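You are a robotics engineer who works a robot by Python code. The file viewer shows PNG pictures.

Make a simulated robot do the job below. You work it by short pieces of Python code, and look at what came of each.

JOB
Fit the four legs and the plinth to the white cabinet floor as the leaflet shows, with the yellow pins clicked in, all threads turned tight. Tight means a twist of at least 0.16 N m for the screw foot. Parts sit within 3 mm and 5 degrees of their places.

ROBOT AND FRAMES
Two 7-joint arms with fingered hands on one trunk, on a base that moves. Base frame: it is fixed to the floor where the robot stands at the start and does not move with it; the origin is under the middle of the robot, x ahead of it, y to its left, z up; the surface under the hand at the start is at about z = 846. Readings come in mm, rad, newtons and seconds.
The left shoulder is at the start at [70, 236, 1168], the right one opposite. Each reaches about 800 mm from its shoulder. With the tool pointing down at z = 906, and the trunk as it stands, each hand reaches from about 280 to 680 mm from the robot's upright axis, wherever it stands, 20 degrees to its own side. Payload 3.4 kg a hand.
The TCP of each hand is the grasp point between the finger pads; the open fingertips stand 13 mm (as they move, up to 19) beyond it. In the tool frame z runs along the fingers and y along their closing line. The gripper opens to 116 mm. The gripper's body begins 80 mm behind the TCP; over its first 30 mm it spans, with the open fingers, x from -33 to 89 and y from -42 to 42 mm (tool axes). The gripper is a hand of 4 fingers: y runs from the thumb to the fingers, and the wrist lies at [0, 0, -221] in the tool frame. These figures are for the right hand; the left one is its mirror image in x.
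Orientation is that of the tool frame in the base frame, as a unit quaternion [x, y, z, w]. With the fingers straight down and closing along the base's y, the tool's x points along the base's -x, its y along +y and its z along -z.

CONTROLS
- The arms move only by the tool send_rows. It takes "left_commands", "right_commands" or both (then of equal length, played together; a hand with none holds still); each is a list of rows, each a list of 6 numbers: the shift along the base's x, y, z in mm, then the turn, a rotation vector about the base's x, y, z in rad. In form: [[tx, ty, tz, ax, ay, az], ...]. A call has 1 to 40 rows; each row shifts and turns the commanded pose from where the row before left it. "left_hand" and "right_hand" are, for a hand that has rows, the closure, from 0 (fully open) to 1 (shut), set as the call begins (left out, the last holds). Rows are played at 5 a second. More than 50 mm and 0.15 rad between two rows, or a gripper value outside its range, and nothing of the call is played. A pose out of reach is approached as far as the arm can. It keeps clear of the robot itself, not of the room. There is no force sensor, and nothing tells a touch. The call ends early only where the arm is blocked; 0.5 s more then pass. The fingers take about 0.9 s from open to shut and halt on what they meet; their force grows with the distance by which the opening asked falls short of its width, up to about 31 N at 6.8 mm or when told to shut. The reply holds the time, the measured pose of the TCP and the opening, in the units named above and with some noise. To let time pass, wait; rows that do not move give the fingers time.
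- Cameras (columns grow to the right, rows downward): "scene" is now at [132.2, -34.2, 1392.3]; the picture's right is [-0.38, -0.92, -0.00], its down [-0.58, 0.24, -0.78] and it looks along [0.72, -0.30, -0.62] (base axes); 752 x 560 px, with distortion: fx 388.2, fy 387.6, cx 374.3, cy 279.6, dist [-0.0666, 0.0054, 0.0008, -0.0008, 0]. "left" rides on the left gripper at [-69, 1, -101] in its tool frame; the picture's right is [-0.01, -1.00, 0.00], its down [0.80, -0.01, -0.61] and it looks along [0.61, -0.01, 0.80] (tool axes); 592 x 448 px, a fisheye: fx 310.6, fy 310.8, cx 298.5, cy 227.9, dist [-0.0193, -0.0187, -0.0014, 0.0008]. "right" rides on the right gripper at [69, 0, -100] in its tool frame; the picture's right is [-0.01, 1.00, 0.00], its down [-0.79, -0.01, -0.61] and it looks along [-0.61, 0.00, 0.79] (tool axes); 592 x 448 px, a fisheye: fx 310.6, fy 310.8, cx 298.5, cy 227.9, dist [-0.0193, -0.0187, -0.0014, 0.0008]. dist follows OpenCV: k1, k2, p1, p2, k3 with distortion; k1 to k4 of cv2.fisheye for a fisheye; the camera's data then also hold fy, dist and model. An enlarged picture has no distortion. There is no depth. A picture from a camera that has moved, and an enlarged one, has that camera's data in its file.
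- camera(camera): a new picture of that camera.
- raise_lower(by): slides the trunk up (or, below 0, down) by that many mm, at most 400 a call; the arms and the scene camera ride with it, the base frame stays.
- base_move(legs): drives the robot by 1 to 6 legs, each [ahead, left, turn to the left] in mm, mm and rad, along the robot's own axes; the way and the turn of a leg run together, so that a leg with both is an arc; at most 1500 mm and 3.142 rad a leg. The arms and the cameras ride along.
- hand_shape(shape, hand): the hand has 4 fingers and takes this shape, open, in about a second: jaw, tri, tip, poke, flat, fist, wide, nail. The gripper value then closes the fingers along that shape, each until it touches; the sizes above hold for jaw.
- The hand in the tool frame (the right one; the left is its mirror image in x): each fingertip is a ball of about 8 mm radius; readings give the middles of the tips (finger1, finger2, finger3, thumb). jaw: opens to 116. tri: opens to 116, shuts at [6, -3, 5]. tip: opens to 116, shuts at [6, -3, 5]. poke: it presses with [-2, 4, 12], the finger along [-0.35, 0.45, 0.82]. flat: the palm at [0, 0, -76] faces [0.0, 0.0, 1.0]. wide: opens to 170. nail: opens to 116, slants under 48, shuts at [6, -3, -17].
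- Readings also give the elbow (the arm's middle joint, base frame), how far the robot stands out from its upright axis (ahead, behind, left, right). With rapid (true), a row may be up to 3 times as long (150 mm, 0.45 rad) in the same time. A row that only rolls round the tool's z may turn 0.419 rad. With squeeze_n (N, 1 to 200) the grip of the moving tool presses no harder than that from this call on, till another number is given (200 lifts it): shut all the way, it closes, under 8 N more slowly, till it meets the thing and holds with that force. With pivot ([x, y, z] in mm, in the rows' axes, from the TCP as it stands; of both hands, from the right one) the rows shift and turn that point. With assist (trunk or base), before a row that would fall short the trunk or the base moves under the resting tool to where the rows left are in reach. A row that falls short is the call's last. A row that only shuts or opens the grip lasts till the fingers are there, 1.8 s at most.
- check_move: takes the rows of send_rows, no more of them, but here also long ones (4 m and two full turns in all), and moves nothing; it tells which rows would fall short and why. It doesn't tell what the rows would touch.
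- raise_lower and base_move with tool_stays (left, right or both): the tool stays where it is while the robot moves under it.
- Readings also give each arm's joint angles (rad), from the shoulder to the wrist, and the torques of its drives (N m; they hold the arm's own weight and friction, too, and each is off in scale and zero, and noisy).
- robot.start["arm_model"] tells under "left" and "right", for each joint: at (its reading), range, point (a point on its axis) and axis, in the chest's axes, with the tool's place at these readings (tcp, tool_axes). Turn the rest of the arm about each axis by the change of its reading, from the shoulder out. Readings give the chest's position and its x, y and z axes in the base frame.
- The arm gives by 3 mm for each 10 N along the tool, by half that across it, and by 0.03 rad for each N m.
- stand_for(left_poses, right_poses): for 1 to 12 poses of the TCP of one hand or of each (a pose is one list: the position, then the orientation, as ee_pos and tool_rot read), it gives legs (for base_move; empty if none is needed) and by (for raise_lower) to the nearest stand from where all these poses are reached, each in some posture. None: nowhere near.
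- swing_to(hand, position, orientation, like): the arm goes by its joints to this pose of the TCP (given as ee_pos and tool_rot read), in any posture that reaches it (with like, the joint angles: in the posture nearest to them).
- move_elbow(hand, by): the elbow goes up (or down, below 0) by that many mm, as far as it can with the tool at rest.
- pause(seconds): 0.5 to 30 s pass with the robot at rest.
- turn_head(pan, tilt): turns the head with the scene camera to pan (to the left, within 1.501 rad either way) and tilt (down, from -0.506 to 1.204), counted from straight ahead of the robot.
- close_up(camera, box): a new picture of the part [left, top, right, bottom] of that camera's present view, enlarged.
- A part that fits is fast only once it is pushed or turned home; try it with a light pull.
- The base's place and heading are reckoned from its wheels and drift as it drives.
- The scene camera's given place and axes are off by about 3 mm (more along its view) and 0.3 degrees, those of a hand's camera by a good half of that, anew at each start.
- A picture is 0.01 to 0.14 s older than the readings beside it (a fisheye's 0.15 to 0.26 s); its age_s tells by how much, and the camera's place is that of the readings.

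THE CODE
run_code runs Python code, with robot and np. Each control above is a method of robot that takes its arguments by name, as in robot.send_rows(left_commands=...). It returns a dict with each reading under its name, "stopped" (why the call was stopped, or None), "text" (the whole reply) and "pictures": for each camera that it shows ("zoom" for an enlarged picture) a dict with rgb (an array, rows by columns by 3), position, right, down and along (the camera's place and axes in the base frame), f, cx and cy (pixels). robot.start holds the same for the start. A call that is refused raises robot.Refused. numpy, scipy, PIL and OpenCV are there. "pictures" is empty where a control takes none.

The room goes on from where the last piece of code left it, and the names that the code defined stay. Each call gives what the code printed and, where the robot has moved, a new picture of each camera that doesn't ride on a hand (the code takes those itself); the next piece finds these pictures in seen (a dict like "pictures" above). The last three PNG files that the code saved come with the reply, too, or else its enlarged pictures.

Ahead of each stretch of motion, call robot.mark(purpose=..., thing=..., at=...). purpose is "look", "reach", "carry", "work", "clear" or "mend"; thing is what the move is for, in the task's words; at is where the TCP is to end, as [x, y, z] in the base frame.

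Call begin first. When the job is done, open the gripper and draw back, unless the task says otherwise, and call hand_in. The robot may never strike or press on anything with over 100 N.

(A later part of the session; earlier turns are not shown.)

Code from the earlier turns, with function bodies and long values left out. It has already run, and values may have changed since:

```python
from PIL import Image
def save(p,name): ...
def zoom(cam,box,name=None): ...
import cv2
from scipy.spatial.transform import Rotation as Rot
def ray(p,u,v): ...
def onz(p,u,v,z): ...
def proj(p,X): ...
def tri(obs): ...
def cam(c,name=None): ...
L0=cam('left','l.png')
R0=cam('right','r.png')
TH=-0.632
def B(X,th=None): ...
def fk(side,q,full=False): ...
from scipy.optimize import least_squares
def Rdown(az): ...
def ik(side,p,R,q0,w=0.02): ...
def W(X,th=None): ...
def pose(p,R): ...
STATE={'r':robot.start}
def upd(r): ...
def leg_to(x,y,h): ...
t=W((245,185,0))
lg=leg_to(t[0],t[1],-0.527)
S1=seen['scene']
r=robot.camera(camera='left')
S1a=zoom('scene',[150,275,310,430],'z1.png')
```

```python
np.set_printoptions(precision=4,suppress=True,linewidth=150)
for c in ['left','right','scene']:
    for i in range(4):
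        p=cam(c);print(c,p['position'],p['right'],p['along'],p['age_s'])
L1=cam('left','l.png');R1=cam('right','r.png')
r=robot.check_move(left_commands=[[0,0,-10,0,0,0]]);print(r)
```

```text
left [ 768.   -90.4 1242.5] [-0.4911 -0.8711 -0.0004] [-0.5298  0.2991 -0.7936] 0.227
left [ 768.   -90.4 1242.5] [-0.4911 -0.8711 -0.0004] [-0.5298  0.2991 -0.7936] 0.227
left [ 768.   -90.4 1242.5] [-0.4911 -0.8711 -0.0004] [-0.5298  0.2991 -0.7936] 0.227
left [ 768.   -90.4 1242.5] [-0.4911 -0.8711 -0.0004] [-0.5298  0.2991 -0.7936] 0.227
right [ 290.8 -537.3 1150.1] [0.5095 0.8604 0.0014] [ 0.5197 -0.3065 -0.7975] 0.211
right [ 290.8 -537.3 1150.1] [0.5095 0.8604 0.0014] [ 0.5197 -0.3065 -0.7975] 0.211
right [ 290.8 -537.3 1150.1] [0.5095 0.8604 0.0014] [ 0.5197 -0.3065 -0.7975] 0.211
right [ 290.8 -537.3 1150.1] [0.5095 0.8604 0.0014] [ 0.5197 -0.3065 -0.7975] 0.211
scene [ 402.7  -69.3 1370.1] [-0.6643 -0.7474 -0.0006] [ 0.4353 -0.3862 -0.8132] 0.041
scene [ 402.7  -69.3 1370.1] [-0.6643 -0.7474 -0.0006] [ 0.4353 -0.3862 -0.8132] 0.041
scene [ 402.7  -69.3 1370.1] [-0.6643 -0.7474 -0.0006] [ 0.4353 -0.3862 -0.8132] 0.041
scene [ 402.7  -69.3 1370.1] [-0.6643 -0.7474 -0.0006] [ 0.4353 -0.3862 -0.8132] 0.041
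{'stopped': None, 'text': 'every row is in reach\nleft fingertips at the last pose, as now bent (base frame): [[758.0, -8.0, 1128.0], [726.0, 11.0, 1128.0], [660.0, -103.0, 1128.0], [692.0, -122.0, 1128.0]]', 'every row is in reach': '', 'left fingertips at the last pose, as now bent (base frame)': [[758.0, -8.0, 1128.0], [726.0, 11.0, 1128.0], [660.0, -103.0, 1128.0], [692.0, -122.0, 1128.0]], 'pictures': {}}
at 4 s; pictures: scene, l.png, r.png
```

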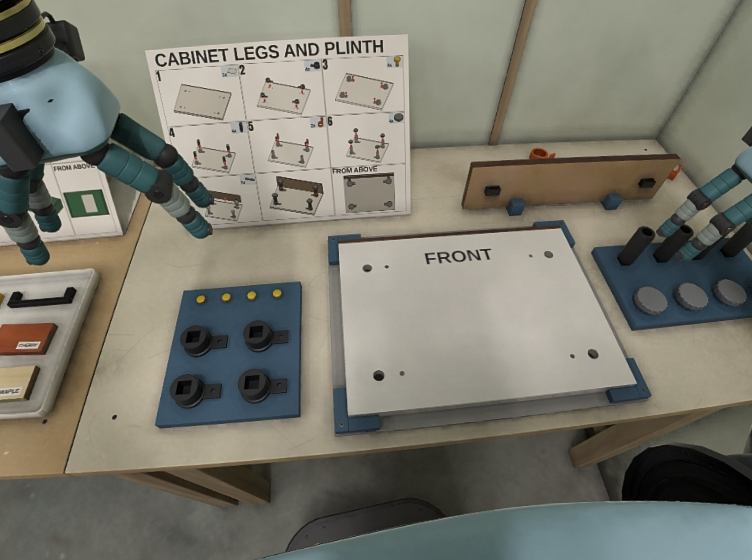

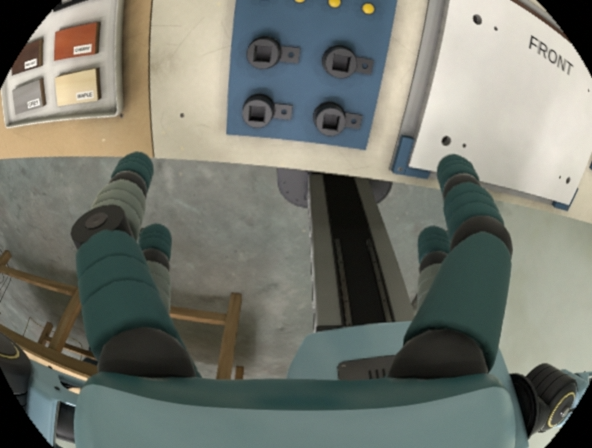

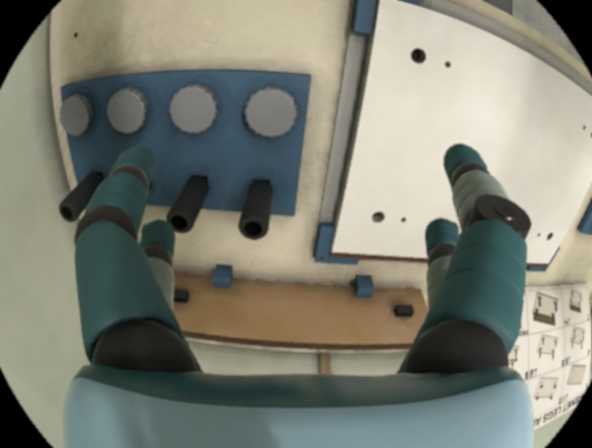

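```python
np.set_printoptions(precision=2,suppress=True,linewidth=150)
from scipy.ndimage import map_coordinates,gaussian_filter
from PIL import ImageDraw
SIZE={'scene':(752,560),'left':(592,448),'right':(592,448)}
def look(c,Xb,half=40,full=None,minpx=None):
    # enlarged picture about bench point Xb
    p=full if full is not None else cam(c)
    X=W(Xb);uv=proj(p,X)[0];d=np.linalg.norm(X-p['position'])
    h=half*p['f']/d;w,hh=SIZE[c]
    h=max(h,(minpx or (47 if c=='scene' else 40)))
    box=[max(0,uv[0]-h),max(0,uv[1]-h),min(w,uv[0]+h),min(hh,uv[1]+h)]
    return zoom(c,box)
def Wn(P):
    P=np.atleast_2d(P);c,s=np.cos(TH),np.sin(TH)
    return np.stack([c*P[:,0]-s*P[:,1],s*P[:,0]+c*P[:,1],P[:,2]],1)
def samp(p,Pb,img=None):
    uv=proj(p,Wn(Pb));im=p['rgb'].astype(float) if img is None else img
    if im.ndim==2: return map_coordinates(im,[uv[:,1],uv[:,0]],order=1,mode='constant')
    return np.stack([map_coordinates(im[...,k],[uv[:,1],uv[:,0]],order=1,mode='constant') for k in range(3)],1)
def ortho(p,c,half=40,n=500,gam=1.0,grid=10,circles=(),pts=()):
    # top view of plane z=c[2]; up=+u, left=+v
    a=np.linspace(half,-half,n);U,V=np.meshgrid(c[0]+a,c[1]+a,indexing='ij')
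    im=samp(p,np.stack([U.ravel(),V.ravel(),np.full(U.size,c[2])],1)).reshape(n,n,3)
    im=Image.fromarray((255*(np.clip(im,0,255)/255)**gam).astype(np.uint8));d=ImageDraw.Draw(im)
    k=(n-1)/(2*half);px=lambda u,v:((c[1]+half-v)*k,(c[0]+half-u)*k)
    if grid:
        for u in np.arange(np.ceil((c[0]-half)/grid)*grid,c[0]+half,grid):
            y=px(u,0)[1];d.line([0,y,8,y],fill=(255,255,0));d.text((10,y-5),'%d'%u,fill=(255,255,0))
        for v in np.arange(np.ceil((c[1]-half)/grid)*grid,c[1]+half,grid):
            x=px(0,v)[0];d.line([x,0,x,8],fill=(255,255,0));d.text((x-9,10),'%d'%v,fill=(255,255,0))
    for u,v,r in circles:
        x,y=px(u,v)
        for t in np.linspace(0,2*np.pi,48,endpoint=False): d.point((x+r*k*np.cos(t),y+r*k*np.sin(t)),fill=(255,0,0));d.point((x+r*k*np.cos(t)+1,y+r*k*np.sin(t)),fill=(255,0,0))
        d.line([x-3,y,x+3,y],fill=(255,0,0));d.line([x,y-3,x,y+3],fill=(255,0,0))
    for u,v in pts:
        x,y=px(u,v);d.ellipse([x-1,y-1,x+1,y+1],fill=(0,255,0))
    return im
def sheet(ims,name,cols=None):
    ims=[i if isinstance(i,Image.Image) else Image.fromarray(np.asarray(i['rgb'] if isinstance(i,dict) else i).astype(np.uint8)) for i in ims]
    cols=cols or len(ims);rows=-(-len(ims)//cols);w=max(i.width for i in ims);h=max(i.height for i in ims)
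    o=Image.new('RGB',(w*cols,h*rows))
    for k,i in enumerate(ims): o.paste(i,((k%cols)*w,(k//cols)*h))
    o.save(name)
def fitcirc(p,c,r,win=2.0,sign=0,fixr=False,ch=None,iters=3,arc=None,ret=False):
    # edge fit of a level circle; sign=+1: brighter outside
    im=p['rgb'].astype(float);g=im.mean(2) if ch is None else im@np.array(ch,float)
    g=gaussian_filter(g,1.0);c=np.array(c,float);r0=r
    th=np.linspace(0,2*np.pi,90,endpoint=False) if arc is None else np.radians(np.concatenate([np.arange(a,b,3) for a,b in arc]))
    for it in range(iters):
        s=np.linspace(-win,win,41)
        P=np.stack([c[0]+np.outer(np.cos(th),r+s),c[1]+np.outer(np.sin(th),r+s),np.full((len(th),41),c[2])],-1)
        I=samp(p,P.reshape(-1,3),g).reshape(len(th),41);D=np.gradient(gaussian_filter(I,(0.5,1.0)),axis=1)
        D=np.abs(D) if sign==0 else D*sign
        j=np.clip(D.argmax(1),1,39);i=np.arange(len(th));y0,y1,y2=D[i,j-1],D[i,j],D[i,j+1]
        rr=r+s[j]+np.clip(0.5*(y0-y2)/(y0-2*y1+y2-1e-9),-1,1)*(s[1]-s[0])
        E=np.stack([c[0]+rr*np.cos(th),c[1]+rr*np.sin(th)],1);wt=np.clip(y1/np.median(y1),0,1)
        f=lambda x:wt*(np.hypot(E[:,0]-x[0],E[:,1]-x[1])-(r0 if fixr else x[2]))
        x=least_squares(f,[c[0],c[1],r],loss='cauchy',f_scale=0.15).x
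        c[:2]=x[:2];r=r0 if fixr else x[2];win=max(win*0.6,0.9)
    e=np.median(np.abs(f(x)))
    return (c,r,e,E) if ret else (c,r,e)
Sf=cam('scene');Lf=cam('left');Rf=cam('right')
H={'nearL':(560,157,867),'farL':(747,157,867),'nearR':(560,-153,867),'farR':(747,-153,867)}
ims=[];HZ={}
for n,c in H.items():
    p=look('scene',c,40,Sf);HZ[n]=p;ims.append(ortho(p,c,45,350))
for n,c in H.items():
    k='left' if n[-1]=='L' else 'right'
    p=look(k,c,40,Lf if k=='left' else Rf);HZ[n+'h']=p;ims.append(ortho(p,c,45,350))
sheet(ims,'a.png',4)
L1a=zoom('left',[220,0,400,150])
sheet([ortho(S1a,(620,360,885),110,700,0.6,20),ortho(L1a,(620,360,885),110,700,0.8,20)],'b.png')
```

```text
at 4 s; pictures: a.png, b.png
```

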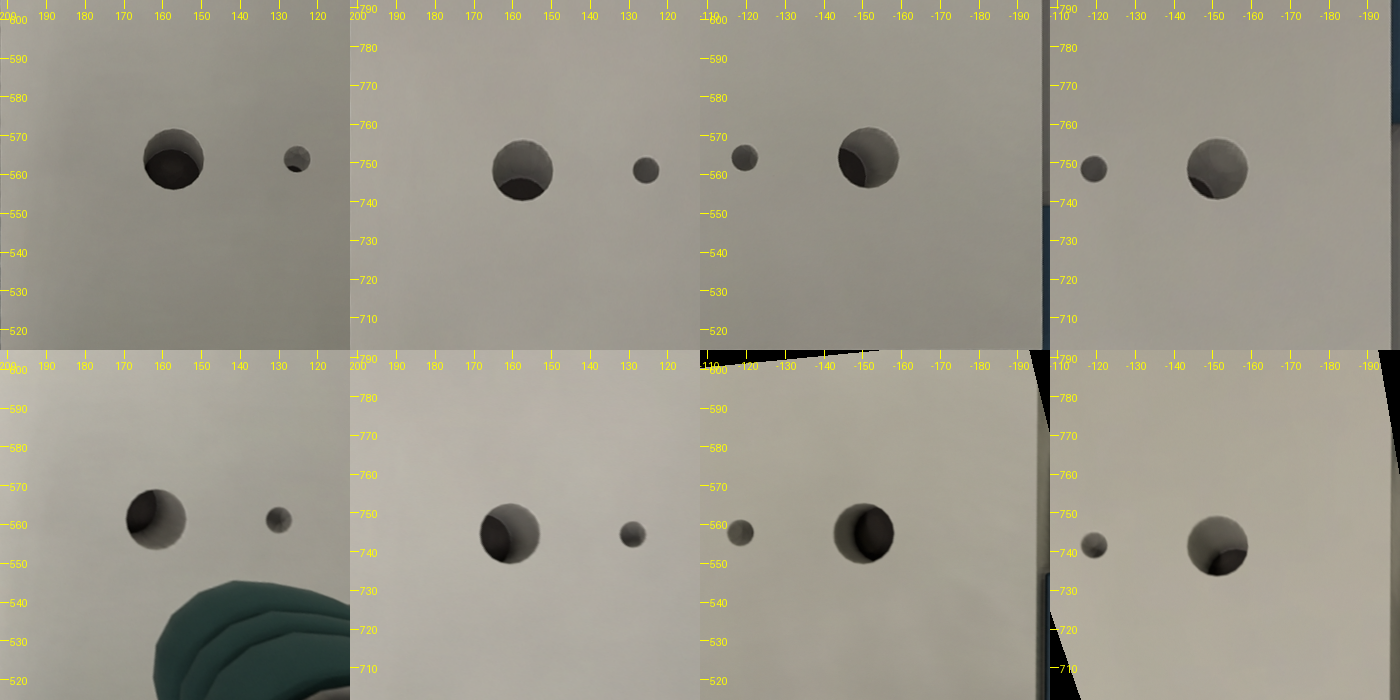

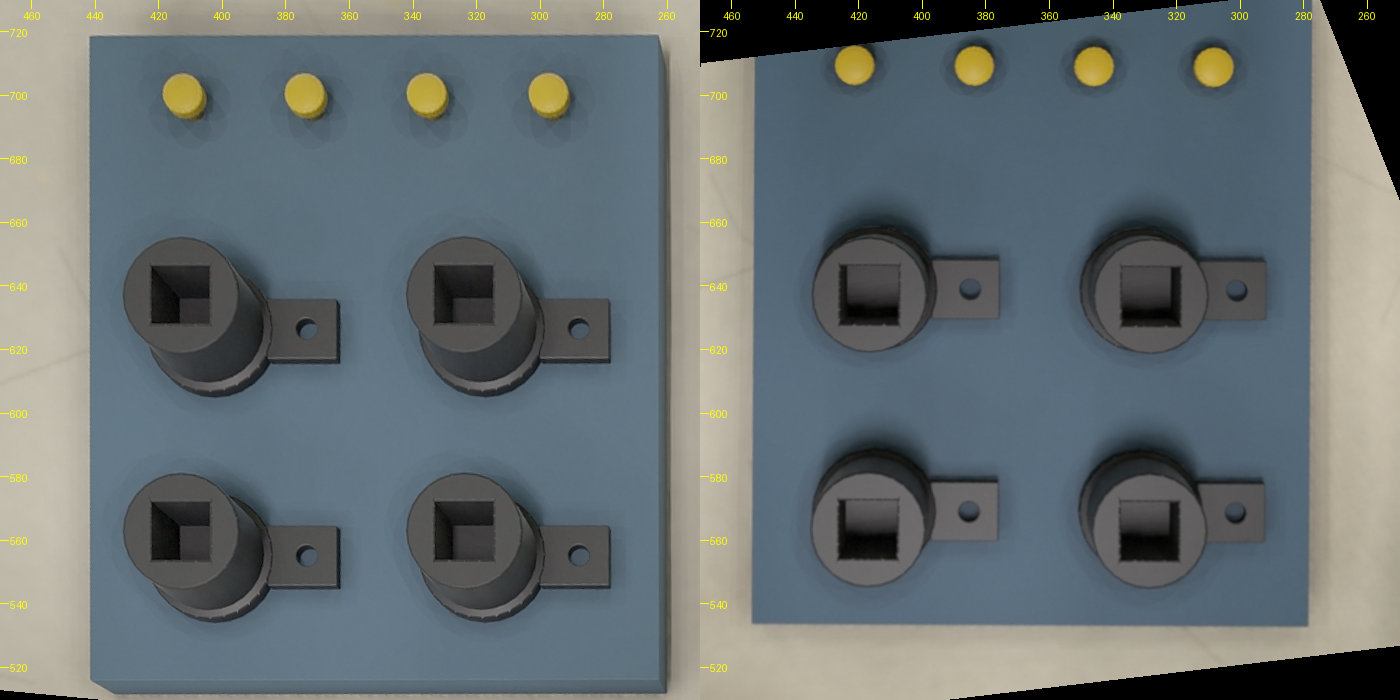

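```python
OBS=[]  # (picture id, cam, pose dict, name, uv)
def meta(p): return {k:v for k,v in p.items() if k!='rgb'}
def addobs(pid,c,p,name,ctr):
    d=W(ctr)-p['position'];x=np.array([d@p['right'],d@p['down'],d@p['along']]);x/=np.linalg.norm(x)
    OBS.append(dict(pid=pid,cam=c,pos=np.array(p['position'],float),R=np.stack([p['right'],p['down'],p['along']],1),name=name,ray=x))
def darkblob(p,c,r,search=8):
    n=121;a=np.linspace(-search-r,search+r,n);U,V=np.meshgrid(c[0]+a,c[1]+a,indexing='ij')
    I=samp(p,np.stack([U.ravel(),V.ravel(),np.full(U.size,c[2])],1)).mean(1).reshape(n,n)
    st=a[1]-a[0];k=int(r/st*1.4)+1;yy,xx=np.mgrid[-k:k+1,-k:k+1];rr=np.hypot(xx,yy)*st
    T=((rr>r)&(rr<1.35*r)).astype(float);T/=T.sum();T2=((rr<r)&(rr>0.5*r)).astype(float);T-=T2/T2.sum()
    S=cv2.filter2D(I,-1,T);S[(np.abs(U-c[0])>search)|(np.abs(V-c[1])>search)]=-1e9
    i=np.unravel_index(S.argmax(),S.shape);return np.array([U[i],V[i],c[2]])
for n,c in H.items():
    sg=-1 if n[-1]=='L' else 1
    for suf,cn in [('','scene'),('h','left' if n[-1]=='L' else 'right')]:
        p=HZ[n+suf];c0=darkblob(p,c,7.8);c1,r,e=fitcirc(p,c0,7.8,1.2,1)
        s1,r1,e1=fitcirc(p,c1+[0,sg*31.6,0],3.4,1.2,1)
        print(n,cn,c1,round(r,2),round(e,2),s1-c1,round(r1,2),round(e1,2))
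        addobs(cn+'1',cn,p,n,c1);addobs(cn+'1',cn,p,n+'s',s1)
for n,c in H.items():
    k='right' if n[-1]=='L' else 'left'
    if n in('farR',): continue
    p=look(k,c,30,Lf if k=='left' else Rf)
    c0=darkblob(p,c,7.8,10);c1,r,e=fitcirc(p,c0,7.8,1.5,1);print(n,k,c1,r,e)
    if e<0.25 and abs(r-7.8)<0.4: addobs(k+'1',k,p,n,c1)
for n,cs,cl in [('s1',(637.3,413),(637.5,416.5)),('s2',(637.3,324),(637,328)),('s3',(563,413),(563.5,417)),('s4',(563,324),(563,328.5))]:
    for cn,p,c in [('scene',S1a,cs),('left',L1a,cl)]:
        c1,r,e=fitcirc(p,(*c,885),17.9,1.0,0);print(n,cn,c1,round(r,2),round(e,2));addobs(cn+'1',cn,p,n,c1)
for n,cs,cl in [('s1t',(626.5,373.3),(639.3,385)),('s2t',(626.5,287.5),(638.8,301)),('s3t',(555,373.3),(569.3,385.3)),('s4t',(555,287.5),(569,301.5))]:
    for cn,p,c in [('scene',S1a,cs),('left',L1a,cl)]:
        c1,r,e=fitcirc(p,(*c,885),3.3,0.8,0);print(n,cn,c1,round(r,2),round(e,2));addobs(cn+'1',cn,p,n,c1)
YEL=(0.5,0.5,-1)
for n,cs,cl in [('p1',(701,412.5),(709.4,421.3)),('p2',(701,374),(709.4,383.6)),('p3',(701,335.7),(709,346)),('p4',(701,297.5),(708.8,308.2))]:
    for cn,p,c in [('scene',S1a,cs),('left',L1a,cl)]:
        c1,r,e=fitcirc(p,(*c,885),6.1,1.0,-1,ch=YEL,arc=[(-70,110)] if cn=='scene' else None);print(n,cn,c1,round(r,2),round(e,2));addobs(cn+'1',cn,p,n,c1)
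```

```text
nearL scene [564.05 157.37 867.  ] 7.78 0.02 [  0.03 -31.87   0.  ] 3.38 0.03
nearL left [561.42 161.86 867.  ] 7.71 0.03 [ -0.18 -31.66   0.  ] 3.29 0.02
farL scene [748.13 157.6  867.  ] 7.79 0.02 [  0.02 -31.84   0.  ] 3.35 0.02
farL left [744.73 160.86 867.  ] 7.7 0.03 [ -0.19 -31.65   0.  ] 3.29 0.02
nearR scene [ 564.44 -151.33  867.  ] 7.8 0.02 [-0.04 31.91  0.  ] 3.37 0.02
nearR right [ 557.79 -150.1   867.  ] 7.75 0.03 [ 0.17 31.76  0.  ] 3.36 0.03
farR scene [ 748.54 -151.04  867.  ] 7.78 0.03 [-0.08 31.85  0.  ] 3.35 0.03
farR right [ 741.57 -151.12  867.  ] 7.76 0.03 [ 0.18 31.85  0.  ] 3.32 0.03
nearL right [559.59 158.33 867.  ] 7.755059306650151 0.04922025673742853
farL right [743.46 157.12 867.  ] 7.634044864177766 0.07257718617084263
nearR left [ 559.76 -145.07  867.  ] 7.638630792572985 0.05141089674910812
s1 scene [637.4  413.35 885.  ] 18.21 0.09
s1 left [637.36 416.83 885.  ] 17.53 0.06
s2 scene [637.56 324.19 885.  ] 18.22 0.09
s2 left [636.92 328.23 885.  ] 17.49 0.07
s3 scene [563.07 413.39 885.  ] 18.14 0.09
s3 left [563.62 417.17 885.  ] 17.45 0.03
s4 scene [563.19 324.31 885.  ] 18.1 0.09
s4 left [563.18 328.7  885.  ] 17.44 0.03
s1t scene [626.64 373.78 885.  ] 3.23 0.06
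s1t left [639.19 385.09 885.  ] 3.51 0.03
s2t scene [626.79 288.22 885.  ] 3.15 0.08
s2t left [638.71 301.22 885.  ] 3.46 0.04
s3t scene [555.18 373.74 885.  ] 3.26 0.06
s3t left [569.19 385.47 885.  ] 3.45 0.03
s4t scene [555.49 288.1  885.  ] 3.17 0.08
s4t left [568.8 301.6 885. ] 3.45 0.03
p1 scene [700.59 412.67 885.  ] 6.17 0.02
p1 left [709.61 421.47 885.  ] 6.15 0.02
p2 scene [700.72 374.31 885.  ] 6.08 0.03
p2 left [709.38 383.8  885.  ] 6.12 0.02
p3 scene [700.77 335.94 885.  ] 6.13 0.03
p3 left [709.17 346.13 885.  ] 6.12 0.04
p4 scene [700.86 297.59 885.  ] 6.09 0.03
p4 left [708.96 308.47 885.  ] 6.16 0.04
at 4 s; pictures: 057_zoom.png, 058_zoom.png, 059_zoom.png
```

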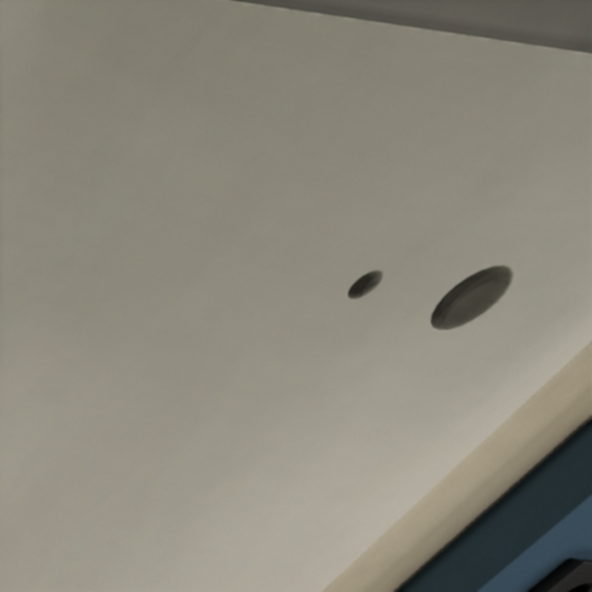

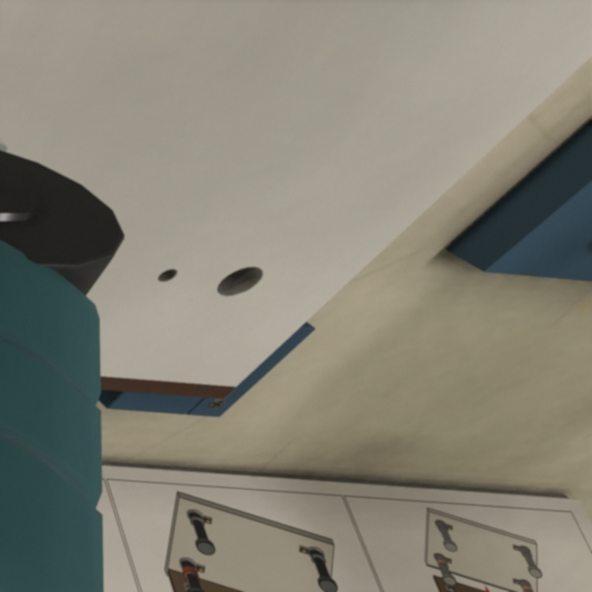

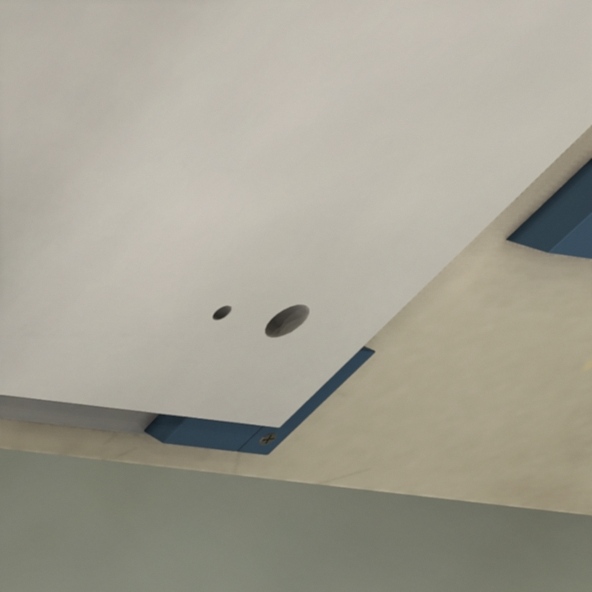

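```python
BOARD={'nearL':(-92.5,155),'farL':(92.5,155),'nearR':(-92.5,-155),'farR':(92.5,-155)}
for k,(a,b) in list(BOARD.items()): BOARD[k+'s']=(a,b-np.sign(b)*32)
CAL={};LM={};PN={}
def zgroup(n):
    if n[0]=='s' and n[-1]=='t' and len(n)==3: return 'ztab'
    if n[0]=='s' and len(n)==2: return 'zsock'
    if n[0]=='p' and len(n)==2: return 'zpin'
    return 'z_'+n
def BA(obs=None,sp=0.5,sr=0.0012,verbose=True):
    obs=obs or OBS
    cams=sorted({o['cam'] for o in obs});pids=sorted({o['pid'] for o in obs});names=sorted({o['name'] for o in obs}-set(BOARD))
    zg=sorted({zgroup(n) for n in names});x0=[];idx={}
    def add(k,v): idx[k]=slice(len(x0),len(x0)+len(v));x0.extend(v)
    add('board',[655,3,0,864])
    for c in cams: add(('c',c),[0]*6)
    for p in pids: add(('p',p),[0]*6)
    for g in zg: add(g,[880.])
    for n in names:
        o=[o for o in obs if o['name']==n][0];d=o['R']@o['ray'];add(('l',n),list(B(o['pos']+d*(880-o['pos'][2])/d[2])[:2]))
    def lm(x,n):
        if n in BOARD:
            u,v,t,z=x[idx['board']];a,b=BOARD[n];return np.array([u+a*np.cos(t)-b*np.sin(t),v+a*np.sin(t)+b*np.cos(t),z])
        return np.r_[x[idx[('l',n)]],x[idx[zgroup(n)]]]
    def res(x,split=False):
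        out=[];cache={}
        for o in obs:
            if o['pid'] not in cache:
                e=x[idx[('c',o['cam'])]];q=x[idx[('p',o['pid'])]]
                cache[o['pid']]=(o['pos']+o['R']@e[:3]+q[:3],Rot.from_rotvec(q[3:]/1000).as_matrix()@o['R']@Rot.from_rotvec(e[3:]/1000).as_matrix())
            pos,R=cache[o['pid']];d=W(lm(x,o['name']))-pos;L=np.linalg.norm(d)
            out.append((d-L*(R@o['ray']))/(0.06+L*0.0002))
        pr=[]
        for c in cams:
            k=1 if c=='scene' else 0.6;pr.append(x[idx[('c',c)]]/(k*np.array([2,2,3.5,4,4,4])))
        for p in pids: pr.append(x[idx[('p',p)]]/np.array([sp,sp,sp,sr*1000,sr*1000,sr*1000]))
        for g in zg: pr.append((x[idx[g]]-880)/100)
        if split: return out
        return np.concatenate(out+pr)
    s=least_squares(res,np.array(x0,float),x_scale='jac',loss='soft_l1',f_scale=3);x=s.x
    for c in cams: CAL[c]=x[idx[('c',c)]]
    for p in pids: PN[p]=x[idx[('p',p)]]
    for n in names+list(BOARD): LM[n]=lm(x,n)
    LM['board']=x[idx['board']]
    if verbose:
        print('cost',s.cost,'board',x[idx['board']]*[1,1,1000,1]);print({c:CAL[c] for c in cams})
        for p in pids: print(' ',p,PN[p])
        print('worst',sorted([(round(float(np.linalg.norm(r)),1),o['pid'],o['name']) for r,o in zip(res(x,True),obs)])[-4:])
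BA()
for n in LM: print(n,LM[n])
```

```text
cost 6.809871975033207 board [652.66   4.13  -4.72 864.32]
{'left': array([ 0.23,  0.2 , -1.12, -0.3 ,  0.06, -0.45]), 'right': array([-0.82,  0.66,  1.4 , -0.12, -0.16, -1.03]), 'scene': array([-2.53,  3.52, -2.12,  0.09,  2.57,  4.52])}
  left1 [-0.01 -0.04  0.07  0.09  0.04  0.1 ]
  right1 [ 0.05 -0.19  0.01 -0.18  0.07  0.18]
  scene1 [-0.04  0.23 -0.08  0.02 -0.03 -0.44]
worst [(0.4, 'scene1', 's4'), (0.5, 'left1', 'farL'), (0.5, 'right1', 'farRs'), (0.6, 'scene1', 'p4')]
p1 [712.22 423.86 864.28]
p2 [712.03 383.88 864.28]
p3 [711.83 343.91 864.28]
p4 [711.65 303.95 864.28]
s1 [637.22 417.28 880.42]
s1t [637.13 385.32 860.16]
s2 [636.83 327.28 880.42]
s2t [636.7  295.39 860.16]
s3 [562.27 417.64 880.42]
s3t [562.05 385.69 860.16]
s4 [561.87 327.76 880.42]
s4t [561.75 295.72 860.16]
nearL [560.89 159.56 864.32]
farL [745.89 158.69 864.32]
nearR [ 559.43 -150.44  864.32]
farR [ 744.42 -151.31  864.32]
nearLs [560.74 127.56 864.32]
farLs [745.74 126.69 864.32]
nearRs [ 559.58 -118.44  864.32]
farRs [ 744.58 -119.31  864.32]
board [652.66   4.13  -0.   864.32]
at 4 s; pictures: none, as the robot has not moved
```

```python
RB=Rot.from_euler('z',TH).as_matrix()   # bench -> base
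def meas(side,r=None):
    r=r or STATE['r'];return B(r[side+'_ee_pos']),RB.T@Rot.from_quat(r[side+'_tool_rot']).as_matrix()
def yaw(R): return np.arctan2(R[1,0],R[0,0])
def camaz2tool(side,a): return a+(np.pi if side=='left' else 0)
def wrap(a): return (a+np.pi)%(2*np.pi)-np.pi
# commanded pose: position (bench), unwrapped camera azimuth, tilt rotvec (bench)
CMD={'left':dict(p=B((709.3,-57.0,1141.5)),az=-0.5235-TH,tilt=np.zeros(3)),'right':dict(p=B((348.8,-573.9,1050.2)),az=np.pi-0.5245-TH,tilt=np.zeros(3))}
def Rc_(side,az,tilt): return Rot.from_rotvec(tilt).as_matrix()@Rdown(camaz2tool(side,az))
def path(side,wps,az=None,tilt=None,v=40,w=0.13,n=None,blend=25,azspan=(0,1),ease=True):
    c=CMD[side];P=[c['p']]+[np.array(x,float) for x in wps]
    az=c['az'] if az is None else az;tilt=c['tilt'] if tilt is None else np.array(tilt,float)
    D=[P[0]]
    for i in range(1,len(P)-1):
        a,b=P[i]-P[i-1],P[i+1]-P[i];la,lb=np.linalg.norm(a),np.linalg.norm(b);k=min(blend,la/2,lb/2)
        A,C=P[i]-a/la*k,P[i]+b/lb*k
        for t in np.linspace(0,1,9): D.append((1-t)**2*A+2*t*(1-t)*P[i]+t*t*C)
    D.append(P[-1]);D=np.array(D);S=np.r_[0,np.cumsum(np.linalg.norm(np.diff(D,axis=0),axis=1))];L=S[-1]
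    da=az-c['az'];roll=L<1e-6
    def prof(n):
        if not ease or n<3: return np.linspace(0,1,n+1)
        m=min(2.5,n/2);t=np.arange(n)+0.5;s=np.minimum(1,np.minimum(t/m,(n-t)/m)*0.85+0.1);return np.r_[0,np.cumsum(s)]/s.sum()
    def build(n):
        f=prof(n);ps=np.stack([np.interp(f*L,S,D[:,k]) for k in range(3)],1) if L>1e-6 else np.tile(P[0],(n+1,1))
        g=np.clip((f-azspan[0])/(azspan[1]-azspan[0]),0,1)
        Rs=[Rc_(side,c['az']+da*x,c['tilt']+(tilt-c['tilt'])*x) for x in g]
        return [list(RB@(ps[i+1]-ps[i]))+list(RB@Rot.from_matrix(Rs[i+1]@Rs[i].T).as_rotvec()) for i in range(n)]
    k=n or max(1,int(abs(da)/w))
    while True:
        rows=build(k);a=np.array(rows)
        if np.linalg.norm(a[:,:3],axis=1).max()<=v and np.linalg.norm(a[:,3:],axis=1).max()<=w: break
        k+=1
    return [[float(x) for x in r] for r in rows],dict(p=P[-1],az=az,tilt=tilt)
LOG=[]
def report(side,r=None):
    r=r or STATE['r'];p,R=meas(side,r);c=CMD[side]
    e=Rot.from_matrix(R@Rc_(side,c['az'],c['tilt']).T).as_rotvec()
    print(side,'t',r['clock'],'cmd',c['p'],'az%.1f'%np.degrees(c['az']),'err',p-c['p'],'rot(mrad)',e*1000,'w',r[side+'_grip_width'],'\n   q',np.array(r[side+'_joint angles']),'tq',np.array(r[side+'_joint torques']),'elbow',B(r[side+'_elbow']))
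def play(plans,hand={},quiet=False,**kw):
    n=max(len(p[0]) for p in plans.values());a={}
    for s,(rows,end) in plans.items(): a[s+'_commands']=rows+[[0.]*6]*(n-len(rows))
    for s,h in hand.items(): a[s+'_hand']=float(h)
    r=upd(robot.send_rows(**a,**kw))
    for s,(rows,end) in plans.items():
        CMD[s]=end
        if not quiet: report(s,r)
        LOG.append((s,dict(end),r))
    extra=[l for l in r['text'].split('\n') if not any(l.startswith(k) for k in ('clock','left_','right_','trunk travel','robot x','stands out','chest','head pan'))]
    if extra: print('NOTE',extra)
    return r
def go(side,wps,hand=None,quiet=False,squeeze_n=None,**k):
    kw={} if squeeze_n is None else dict(squeeze_n=squeeze_n)
    return play({side:path(side,wps,**k)},{} if hand is None else {side:hand},quiet,**kw)
def grip(side,h,n=1,quiet=False,**kw):
    return play({side:([[0.]*6]*n,CMD[side])},{side:h},quiet,**kw)
def chk(side,wps,**k):
    rows,_=path(side,wps,**k);r=robot.check_move(**{side+'_commands':rows});print(len(rows),'rows:',r['text'][:400])
def mark(purpose,thing,at): robot.mark(purpose=purpose,thing=thing,at=[float(x) for x in W(at)])
def clo(w): return float(np.clip(1-w/116,0,1))
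YB=LM['board'][2]
tg=np.r_[LM['s1'][:2],925]
chk('left',[tg],az=-np.pi/2+YB)
mark('reach','leg socket',np.r_[LM['s1'][:2],877])
r=go('left',[tg],az=-np.pi/2+YB,hand=clo(50))
print(r['left_fingertips'])
Lf=cam('left','l.png');print(meta(Lf))
```

```text
16 rows: every row is in reach
left fingertips at the last pose, as now bent (base frame): [[803.0, -92.0, 921.0], [825.0, -62.0, 921.0], [719.0, 17.0, 921.0], [696.0, -14.0, 921.0]]
left t 8.5 cmd [637.22 417.28 925.  ] az-90.3 err [0.26 2.26 2.2 ] rot(mrad) [ 2.73  5.34 -0.52] w 49.6 
   q [ 1.52  0.96 -1.58  2.04 -1.61  1.54 -2.17] tq [10.24  0.2   6.18  0.59  0.04  0.15  0.05] elbow [ 440.78  649.93 1159.1 ]
NOTE ["left joints allow a turn about the tool's z of: [0.698, -5.061]"]
[[-18.6, 33.9, 5.4], [19.5, 32.0, 4.3], [18.8, -33.1, 5.1], [-19.1, -32.5, 4.4]]
{'position': array([ 719.9,  -95.8, 1025.7]), 'right': array([-0.81,  0.59,  0.  ]), 'down': array([0.47, 0.64, 0.61]), 'along': array([ 0.36,  0.5 , -0.79]), 'f': 310.6, 'cx': 298.5, 'cy': 227.9, 'fy': 310.8, 'dist': array([-0.02, -0.02, -0.  ,  0.  ]), 'model': 'fisheye', 'age_s': 0.227}
at 8 s; pictures: scene, l.png
```

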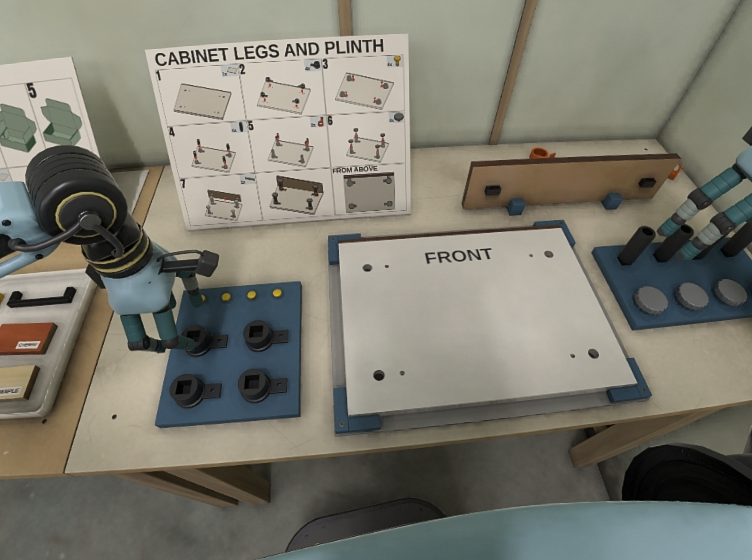

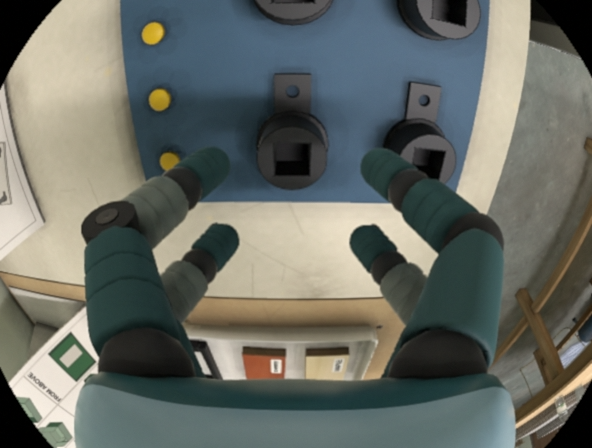

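```python
def corr(p,c,pid=None):
    e=CAL[c];R=np.stack([p['right'],p['down'],p['along']],1);q=PN.get(pid,np.zeros(6));o=dict(p)
    o['position']=np.array(p['position'])+R@e[:3]+q[:3];R2=Rot.from_rotvec(q[3:]/1000).as_matrix()@R@Rot.from_rotvec(e[3:]/1000).as_matrix()
    o['right'],o['down'],o['along']=R2.T;o['raw']=meta(p);return o
def addobs2(pid,c,pc,name,ctr):
    d=W(ctr)-pc['position'];x=np.array([d@pc['right'],d@pc['down'],d@pc['along']]);x/=np.linalg.norm(x);p=pc['raw']
    OBS[:]=[o for o in OBS if not(o['pid']==pid and o['name']==name)]
    OBS.append(dict(pid=pid,cam=c,pos=np.array(p['position'],float),R=np.stack([p['right'],p['down'],p['along']],1),name=name,ray=x))
def spec(n):
    if n in BOARD: return dict(r=3.35 if n[-1]=='s' else 7.8,sign=1)
    g=zgroup(n)
    return {'ztab':dict(r=3.3,sign=0),'zsock':dict(r=18,sign=0),'zpin':dict(r=6.4,sign=-1,ch=YEL)}[g]
def observe(c,pid,names,full=None,add=True,show='a.png',win=1.8):
    full=full or cam(c);ims=[];out={}
    for n in names:
        s=spec(n);p=corr(look(c,LM[n],s['r']*1.5+6,full),c)
        c0=LM[n]
        if n in BOARD: c0=darkblob(p,c0,s['r'],5)
        c1,r,e,E=fitcirc(p,c0,s['r'],win if n not in BOARD else 1.0,s['sign'],ch=s.get('ch'),ret=True);out[n]=c1
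        print(pid,n,c1-LM[n],'r%.2f e%.2f'%(r,e))
        if add and e<0.13: addobs2(pid,c,p,n,c1)
        ims.append(ortho(p,LM[n],s['r']*1.4+5,300,0.7,5,pts=E))
    if show: sheet(ims,show,min(4,len(ims)))
    return out
PAIRS={'left':[],'right':[]}
def pair(side,p,r=None):
    r=r or STATE['r'];R=np.stack([p['right'],p['down'],p['along']],1);Rt=Rot.from_quat(r[side+'_tool_rot']).as_matrix()
    PAIRS[side].append((R.T@(np.array(r[side+'_ee_pos'])-p['position']),R.T@Rt))
def camtcp(side,p):
    p=p.get('raw',p);R=np.stack([p['right'],p['down'],p['along']],1)
    t=np.mean([a for a,b in PAIRS[side]],0);M=Rot.from_matrix([b for a,b in PAIRS[side]]).mean().as_matrix()
    return B(p['position']+R@t),RB.T@R@M
pair('left',L0,robot.start);pair('right',R0,robot.start)
r1={'left_ee_pos':[709.35,-56.95,1141.5],'left_tool_rot':[0.258,0.966,0.001,0],'right_ee_pos':[348.8,-573.9,1050.2],'right_tool_rot':[0.26,0.966,0.001,-0.001]}
pair('left',L1,r1);pair('right',R1,r1);pair('left',Lf)
for s in PAIRS: print([a for a,b in PAIRS[s]],[Rot.from_matrix(PAIRS[s][0][1].T@b).as_rotvec()*1000 for a,b in PAIRS[s]])
observe('left','left2',['s1','s1t','s3t','p2','p3'],Lf)
BA();print(LM['s1'],LM['s1t'],camtcp('left',Lf)[0])
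```

```text
[array([  0.12,  -7.3 , 120.54]), array([ -0.29,  -7.88, 121.23]), array([ -0.77,  -3.29, 121.69])] [array([-0.,  0.,  0.]), array([-0.85, -0.9 , -0.03]), array([1.24, 0.23, 0.14])]
[array([ -1.07,  -7.89, 122.59]), array([ -2.08,  -5.6 , 121.03])] [array([ 0.,  0., -0.]), array([-0.82, -2.87,  0.2 ])]
left2 s1 [ 2.45 -1.7   0.  ] r18.37 e0.04
left2 s1t [ 2.26 -1.5   0.  ] r3.70 e0.01
left2 s3t [ 0.72 -0.26  0.  ] r1.71 e0.15
left2 p2 [ 2.14 -1.59  0.  ] r6.47 e0.02
left2 p3 [ 2.05 -1.51  0.  ] r6.45 e0.02
cost 9.231411922347844 board [653.05   2.74  -5.36 864.21]
{'left': array([ 1.68,  0.14, -1.28, -0.19,  0.04, -0.26]), 'right': array([-1.96,  0.67,  1.51, -0.13, -0.52, -0.65]), 'scene': array([-1.52,  3.15, -1.65,  0.16,  3.02,  4.95])}
  left1 [ 0.17 -0.13 -0.13  0.03 -0.14 -0.34]
  left2 [-0.08  0.29  0.2   0.16 -0.04  0.39]
  right1 [-0.03 -0.34  0.   -0.19  0.07  0.05]
  scene1 [-0.06  0.18 -0.07  0.01 -0.03 -0.49]
worst [(0.6, 'left1', 'farL'), (0.6, 'left1', 's1'), (0.6, 'left1', 's1t'), (0.6, 'scene1', 'p4')]
[637.93 415.87 880.27] [637.72 383.95 860.05] [637.05 416.93 925.88]
at 8 s; pictures: a.png
```

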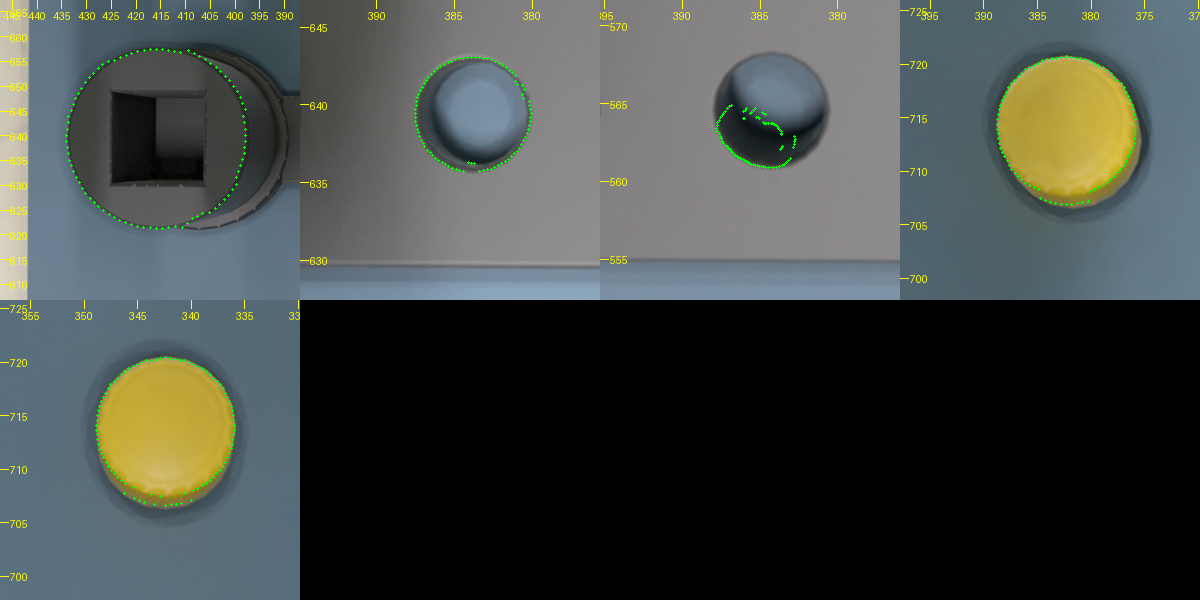

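```python
NOM={'left':np.array([0.31,-6.4,122.2]),'right':np.array([0.69,-6.6,121.3])}
def camtcp(side,p):
    p=p.get('raw',p);R=np.stack([p['right'],p['down'],p['along']],1)
    t=np.mean([a for a,b in PAIRS[side]]+[NOM[side]]*5,0);M=Rot.from_matrix([b for a,b in PAIRS[side]]).mean().as_matrix()
    return B(p['position']+R@t),RB.T@R@M
def where(side,name=None,pr=True):
    f=cam(side,name);pair(side,f);p,R=camtcp(side,f);c=CMD[side]
    e=Rot.from_matrix(R@Rc_(side,c['az'],c['tilt']).T).as_rotvec()*1000
    if pr: print(side,'camTCP',p,'err',p-c['p'],'rot',e)
    return f,p,R
r=go('left',[np.r_[LM['s1'][:2],876.5]],v=20)
f,p,R=where('left')
r=grip('left',1.0)
print(r['left_fingertips'])
Lf,p,R=where('left','l.png')
o=observe('left','left3',['s1','s1t','p3'],Lf,add=False)
```

```text
left t 9.7 cmd [637.93 415.87 876.5 ] az-90.3 err [-0.46  1.67  0.4 ] rot(mrad) [ 3.64  7.13 -0.52] w 49.6 
   q [ 1.44  0.95 -1.64  2.01 -1.72  1.45 -2.18] tq [ 9.11  0.16  5.85  1.15 -0.02  0.01  0.04] elbow [ 440.84  649.85 1141.3 ]
NOTE ["left joints allow a turn about the tool's z of: [0.698, -5.236]"]
left camTCP [636.36 417.27 877.07] err [-1.57  1.4   0.57] rot [1.59 5.8  1.68]
left t 11.5 cmd [637.93 415.87 876.5 ] az-90.3 err [-0.5   1.89  0.6 ] rot(mrad) [ 2.73  5.34 -0.52] w 15.8 
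   q [ 1.44  0.95 -1.64  2.01 -1.72  1.45 -2.17] tq [ 9.31 -0.22  6.29  0.41 -0.03  0.05  0.07] elbow [ 440.84  649.85 1141.3 ]
NOTE ["left joints allow a turn about the tool's z of: [0.698, -5.236]"]
[[-19.3, 17.8, 3.0], [19.6, 12.9, 4.3], [18.8, -11.0, 4.3], [-18.5, -16.6, 4.6]]
left camTCP [636.43 417.43 877.23] err [-1.49  1.56  0.73] rot [1.57 5.   1.25]
left3 s1 [-0.65  0.68  0.  ] r18.50 e0.11
left3 s1t [-1.63 -0.21  0.  ] r2.76 e0.12
left3 p3 [ 0.68 -0.21  0.  ] r6.51 e0.02
at 11 s; pictures: scene, l.png, a.png
```

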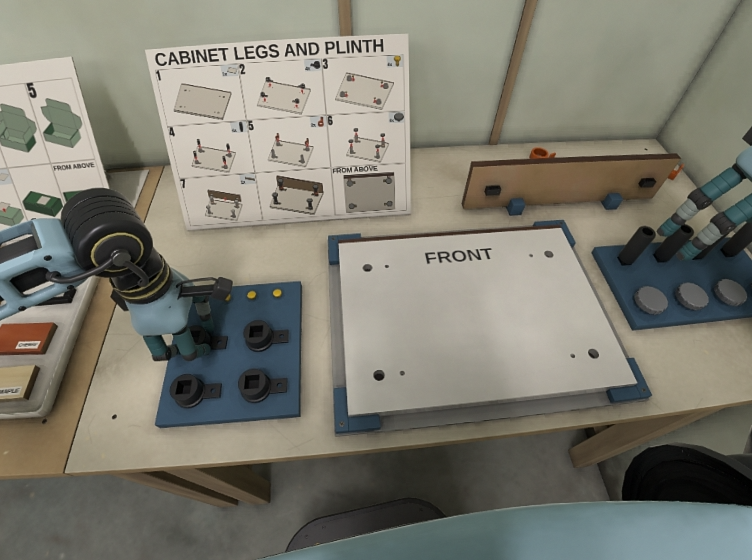

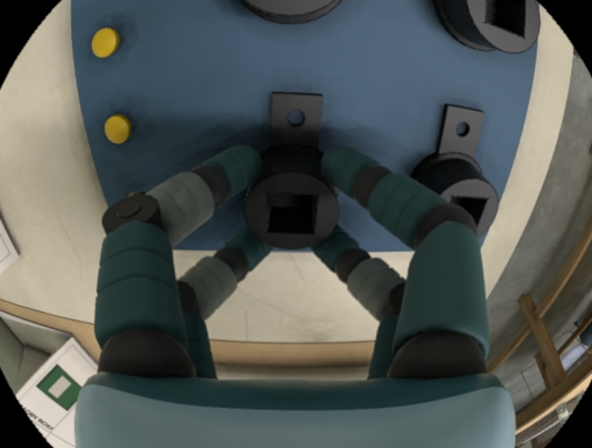

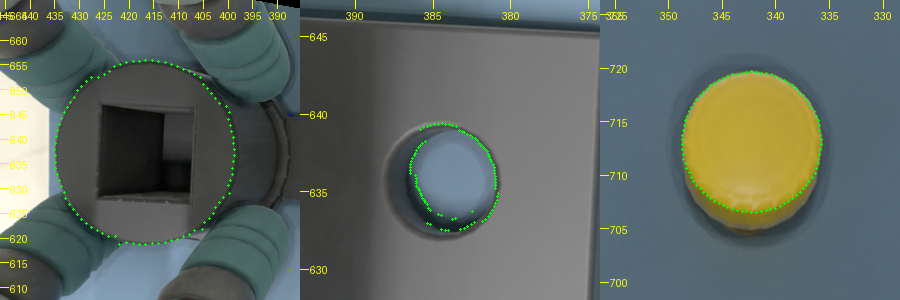

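```python
c=CMD['left']['p'].copy()
mark('carry','leg socket',np.r_[LM['farL'][:2],883])
r=go('left',[c+[0,0,16]],v=10,quiet=True)
r=go('left',[c+[0,0,62],[LM['farL'][0]-2,LM['farL'][1]+42,932]],blend=30)
print(r['left_fingertips'])
Lf,p,R=where('left','l.png')
o=observe('left','left4',['farL','farLs','nearL','nearLs'],Lf)
```

```text
NOTE ["left joints allow a turn about the tool's z of: [0.698, -5.236]"]
left t 15.2 cmd [744.38 199.24 932.  ] az-90.3 err [-3.45  0.81  1.8 ] rot(mrad) [ 3.6   2.65 -0.52] w 14.8 
   q [ 1.53  0.07 -1.55  1.22 -1.62  1.58 -2.11] tq [13.45 -0.66  5.2   0.17 -0.04  0.03  0.01] elbow [ 557.15  447.84 1157.5 ]
NOTE ["left joints allow a turn about the tool's z of: [0.873, -5.061]"]
[[-19.3, 17.8, 3.0], [19.9, 5.4, 1.9], [19.4, -6.5, 1.3], [-20.1, -12.9, 3.0]]
left camTCP [740.82 198.3  932.75] err [-3.56 -0.94  0.75] rot [ 3.43  2.12 -0.64]
left4 farL [ 1.17 -1.2   0.  ] r7.83 e0.03
left4 farLs [ 0.79 -1.07  0.  ] r2.95 e0.06
left4 nearL [ 2.17 -1.19  0.  ] r7.77 e0.03
left4 nearLs [ 2.24 -1.08  0.  ] r3.29 e0.03
at 15 s; pictures: scene, l.png, a.png
```

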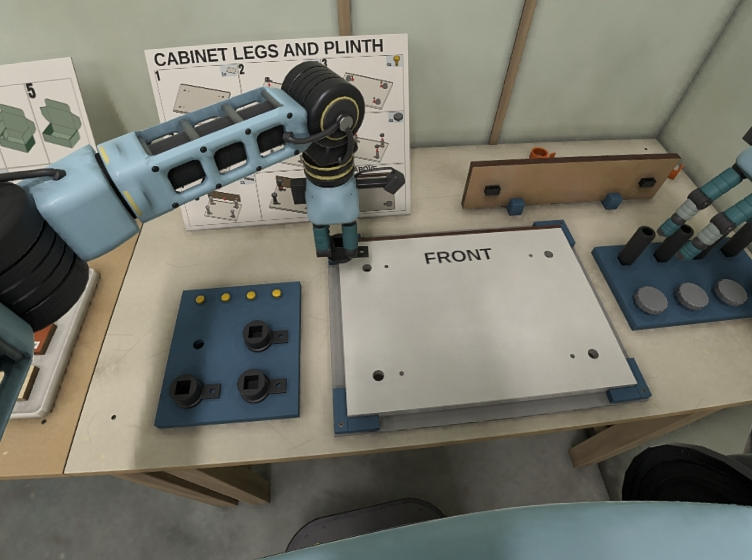

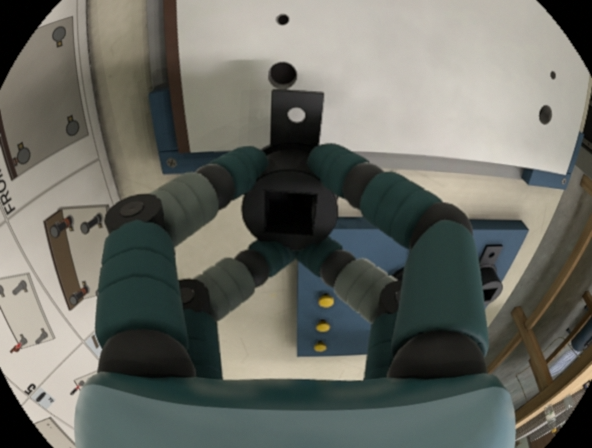

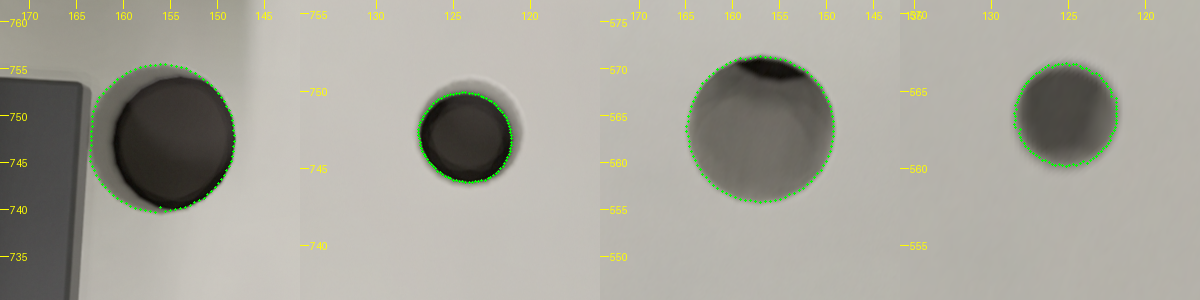

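```python
def fithole(p,c,r):
    c0=darkblob(p,c,r,5);th=np.linspace(0,2*np.pi,60,endpoint=False)
    ring=samp(p,np.stack([c0[0]+(r+2)*np.cos(th),c0[1]+(r+2)*np.sin(th),np.full(60,c0[2])],1)).mean(1);b=np.percentile(ring,60)
    q=dict(p);q['rgb']=np.clip(p['rgb'].astype(float).mean(2,keepdims=True),0.78*b,None).repeat(3,2)
    return fitcirc(q,c0,r,1.2,1,ret=True)
def observe(c,pid,names,full=None,add=True,show='a.png',win=1.8,pr=True):
    full=full or cam(c);ims=[];out={}
    for n in names:
        s=spec(n);p=corr(look(c,LM[n],s['r']*1.5+6,full),c)
        if n in BOARD: c1,r,e,E=fithole(p,LM[n],s['r'])
        else: c1,r,e,E=fitcirc(p,LM[n],s['r'],win,s['sign'],ch=s.get('ch'),ret=True)
        out[n]=c1;ok=e<0.1 and abs(r-s['r'])<0.4
        if pr: print(pid,n,c1-LM[n],'r%.2f e%.2f'%(r,e),'' if ok else 'BAD')
        if add and ok: addobs2(pid,c,p,n,c1)
        ims.append(ortho(p,LM[n],s['r']*1.4+5,300,0.7,5,pts=E))
    if show: sheet(ims,show,min(4,len(ims)))
    return out
observe('left','left4',['farL','farLs','nearL','nearLs'],Lf,show=None)
Sf=cam('scene')
observe('scene','scene4',['farL','nearL','nearR','farR','s2','s4'],Sf,show=None)
BA();print(LM['farL'],LM['farLs'])
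tp=camtcp('left',Lf)[0]
pL=corr(look('left',tp+[0,-12,-5],42,Lf),'left','left4');pS=corr(look('scene',tp+[0,-12,-10],45,Sf),'scene','scene4')
g=lambda p,ga=0.55:(255*(p['rgb']/255)**ga).astype(np.uint8)
sheet([g(pL),g(pS)],'a.png')
```

```text
left4 farL [ 1.16 -1.16  0.  ] r7.99 e0.02 
left4 farLs [ 1.07 -1.25  0.  ] r3.49 e0.01 
left4 nearL [ 2.18 -1.19  0.  ] r7.94 e0.03 
left4 nearLs [ 2.21 -1.07  0.  ] r3.57 e0.06 
scene4 farL [0.11 0.1  0.  ] r7.95 e0.03 
scene4 nearL [ 0.12 -0.08  0.  ] r7.94 e0.03 
scene4 nearR [ 0.31 -0.11  0.  ] r7.92 e0.03 
scene4 farR [ 0.32 -0.    0.  ] r7.92 e0.05 
scene4 s2 [ 0.02 -0.12  0.  ] r18.37 e0.07 
scene4 s4 [0.04 0.01 0.  ] r18.21 e0.08 
cost 14.165548000456479 board [653.16   2.37  -5.22 863.98]
{'left': array([ 1.95,  0.35, -1.17,  0.18,  0.91, -0.08]), 'right': array([-2.32,  0.63,  1.74, -0.13, -0.48, -0.75]), 'scene': array([-1.08,  3.2 , -1.51,  0.11,  2.87,  5.1 ])}
  left1 [ 0.19 -0.15 -0.33  0.57 -0.55 -0.44]
  left2 [-0.05 -0.28  0.07 -0.38 -0.06  0.26]
  left4 [-0.02  0.69  0.35  1.09  0.73  0.33]
  right1 [-0.05 -0.38 -0.01 -0.19  0.08  0.08]
  scene1 [-0.04  0.12 -0.08 -0.09  0.03 -0.25]
  scene4 [-0.04  0.03  0.    0.12 -0.07 -0.24]
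worst [(0.6, 'left1', 's1t'), (0.6, 'scene1', 'p4'), (1.0, 'left4', 'farL'), (1.3, 'left4', 'farLs')]
[746.47 156.88 863.98] [746.31 124.88 863.98]
at 15 s; pictures: a.png
```

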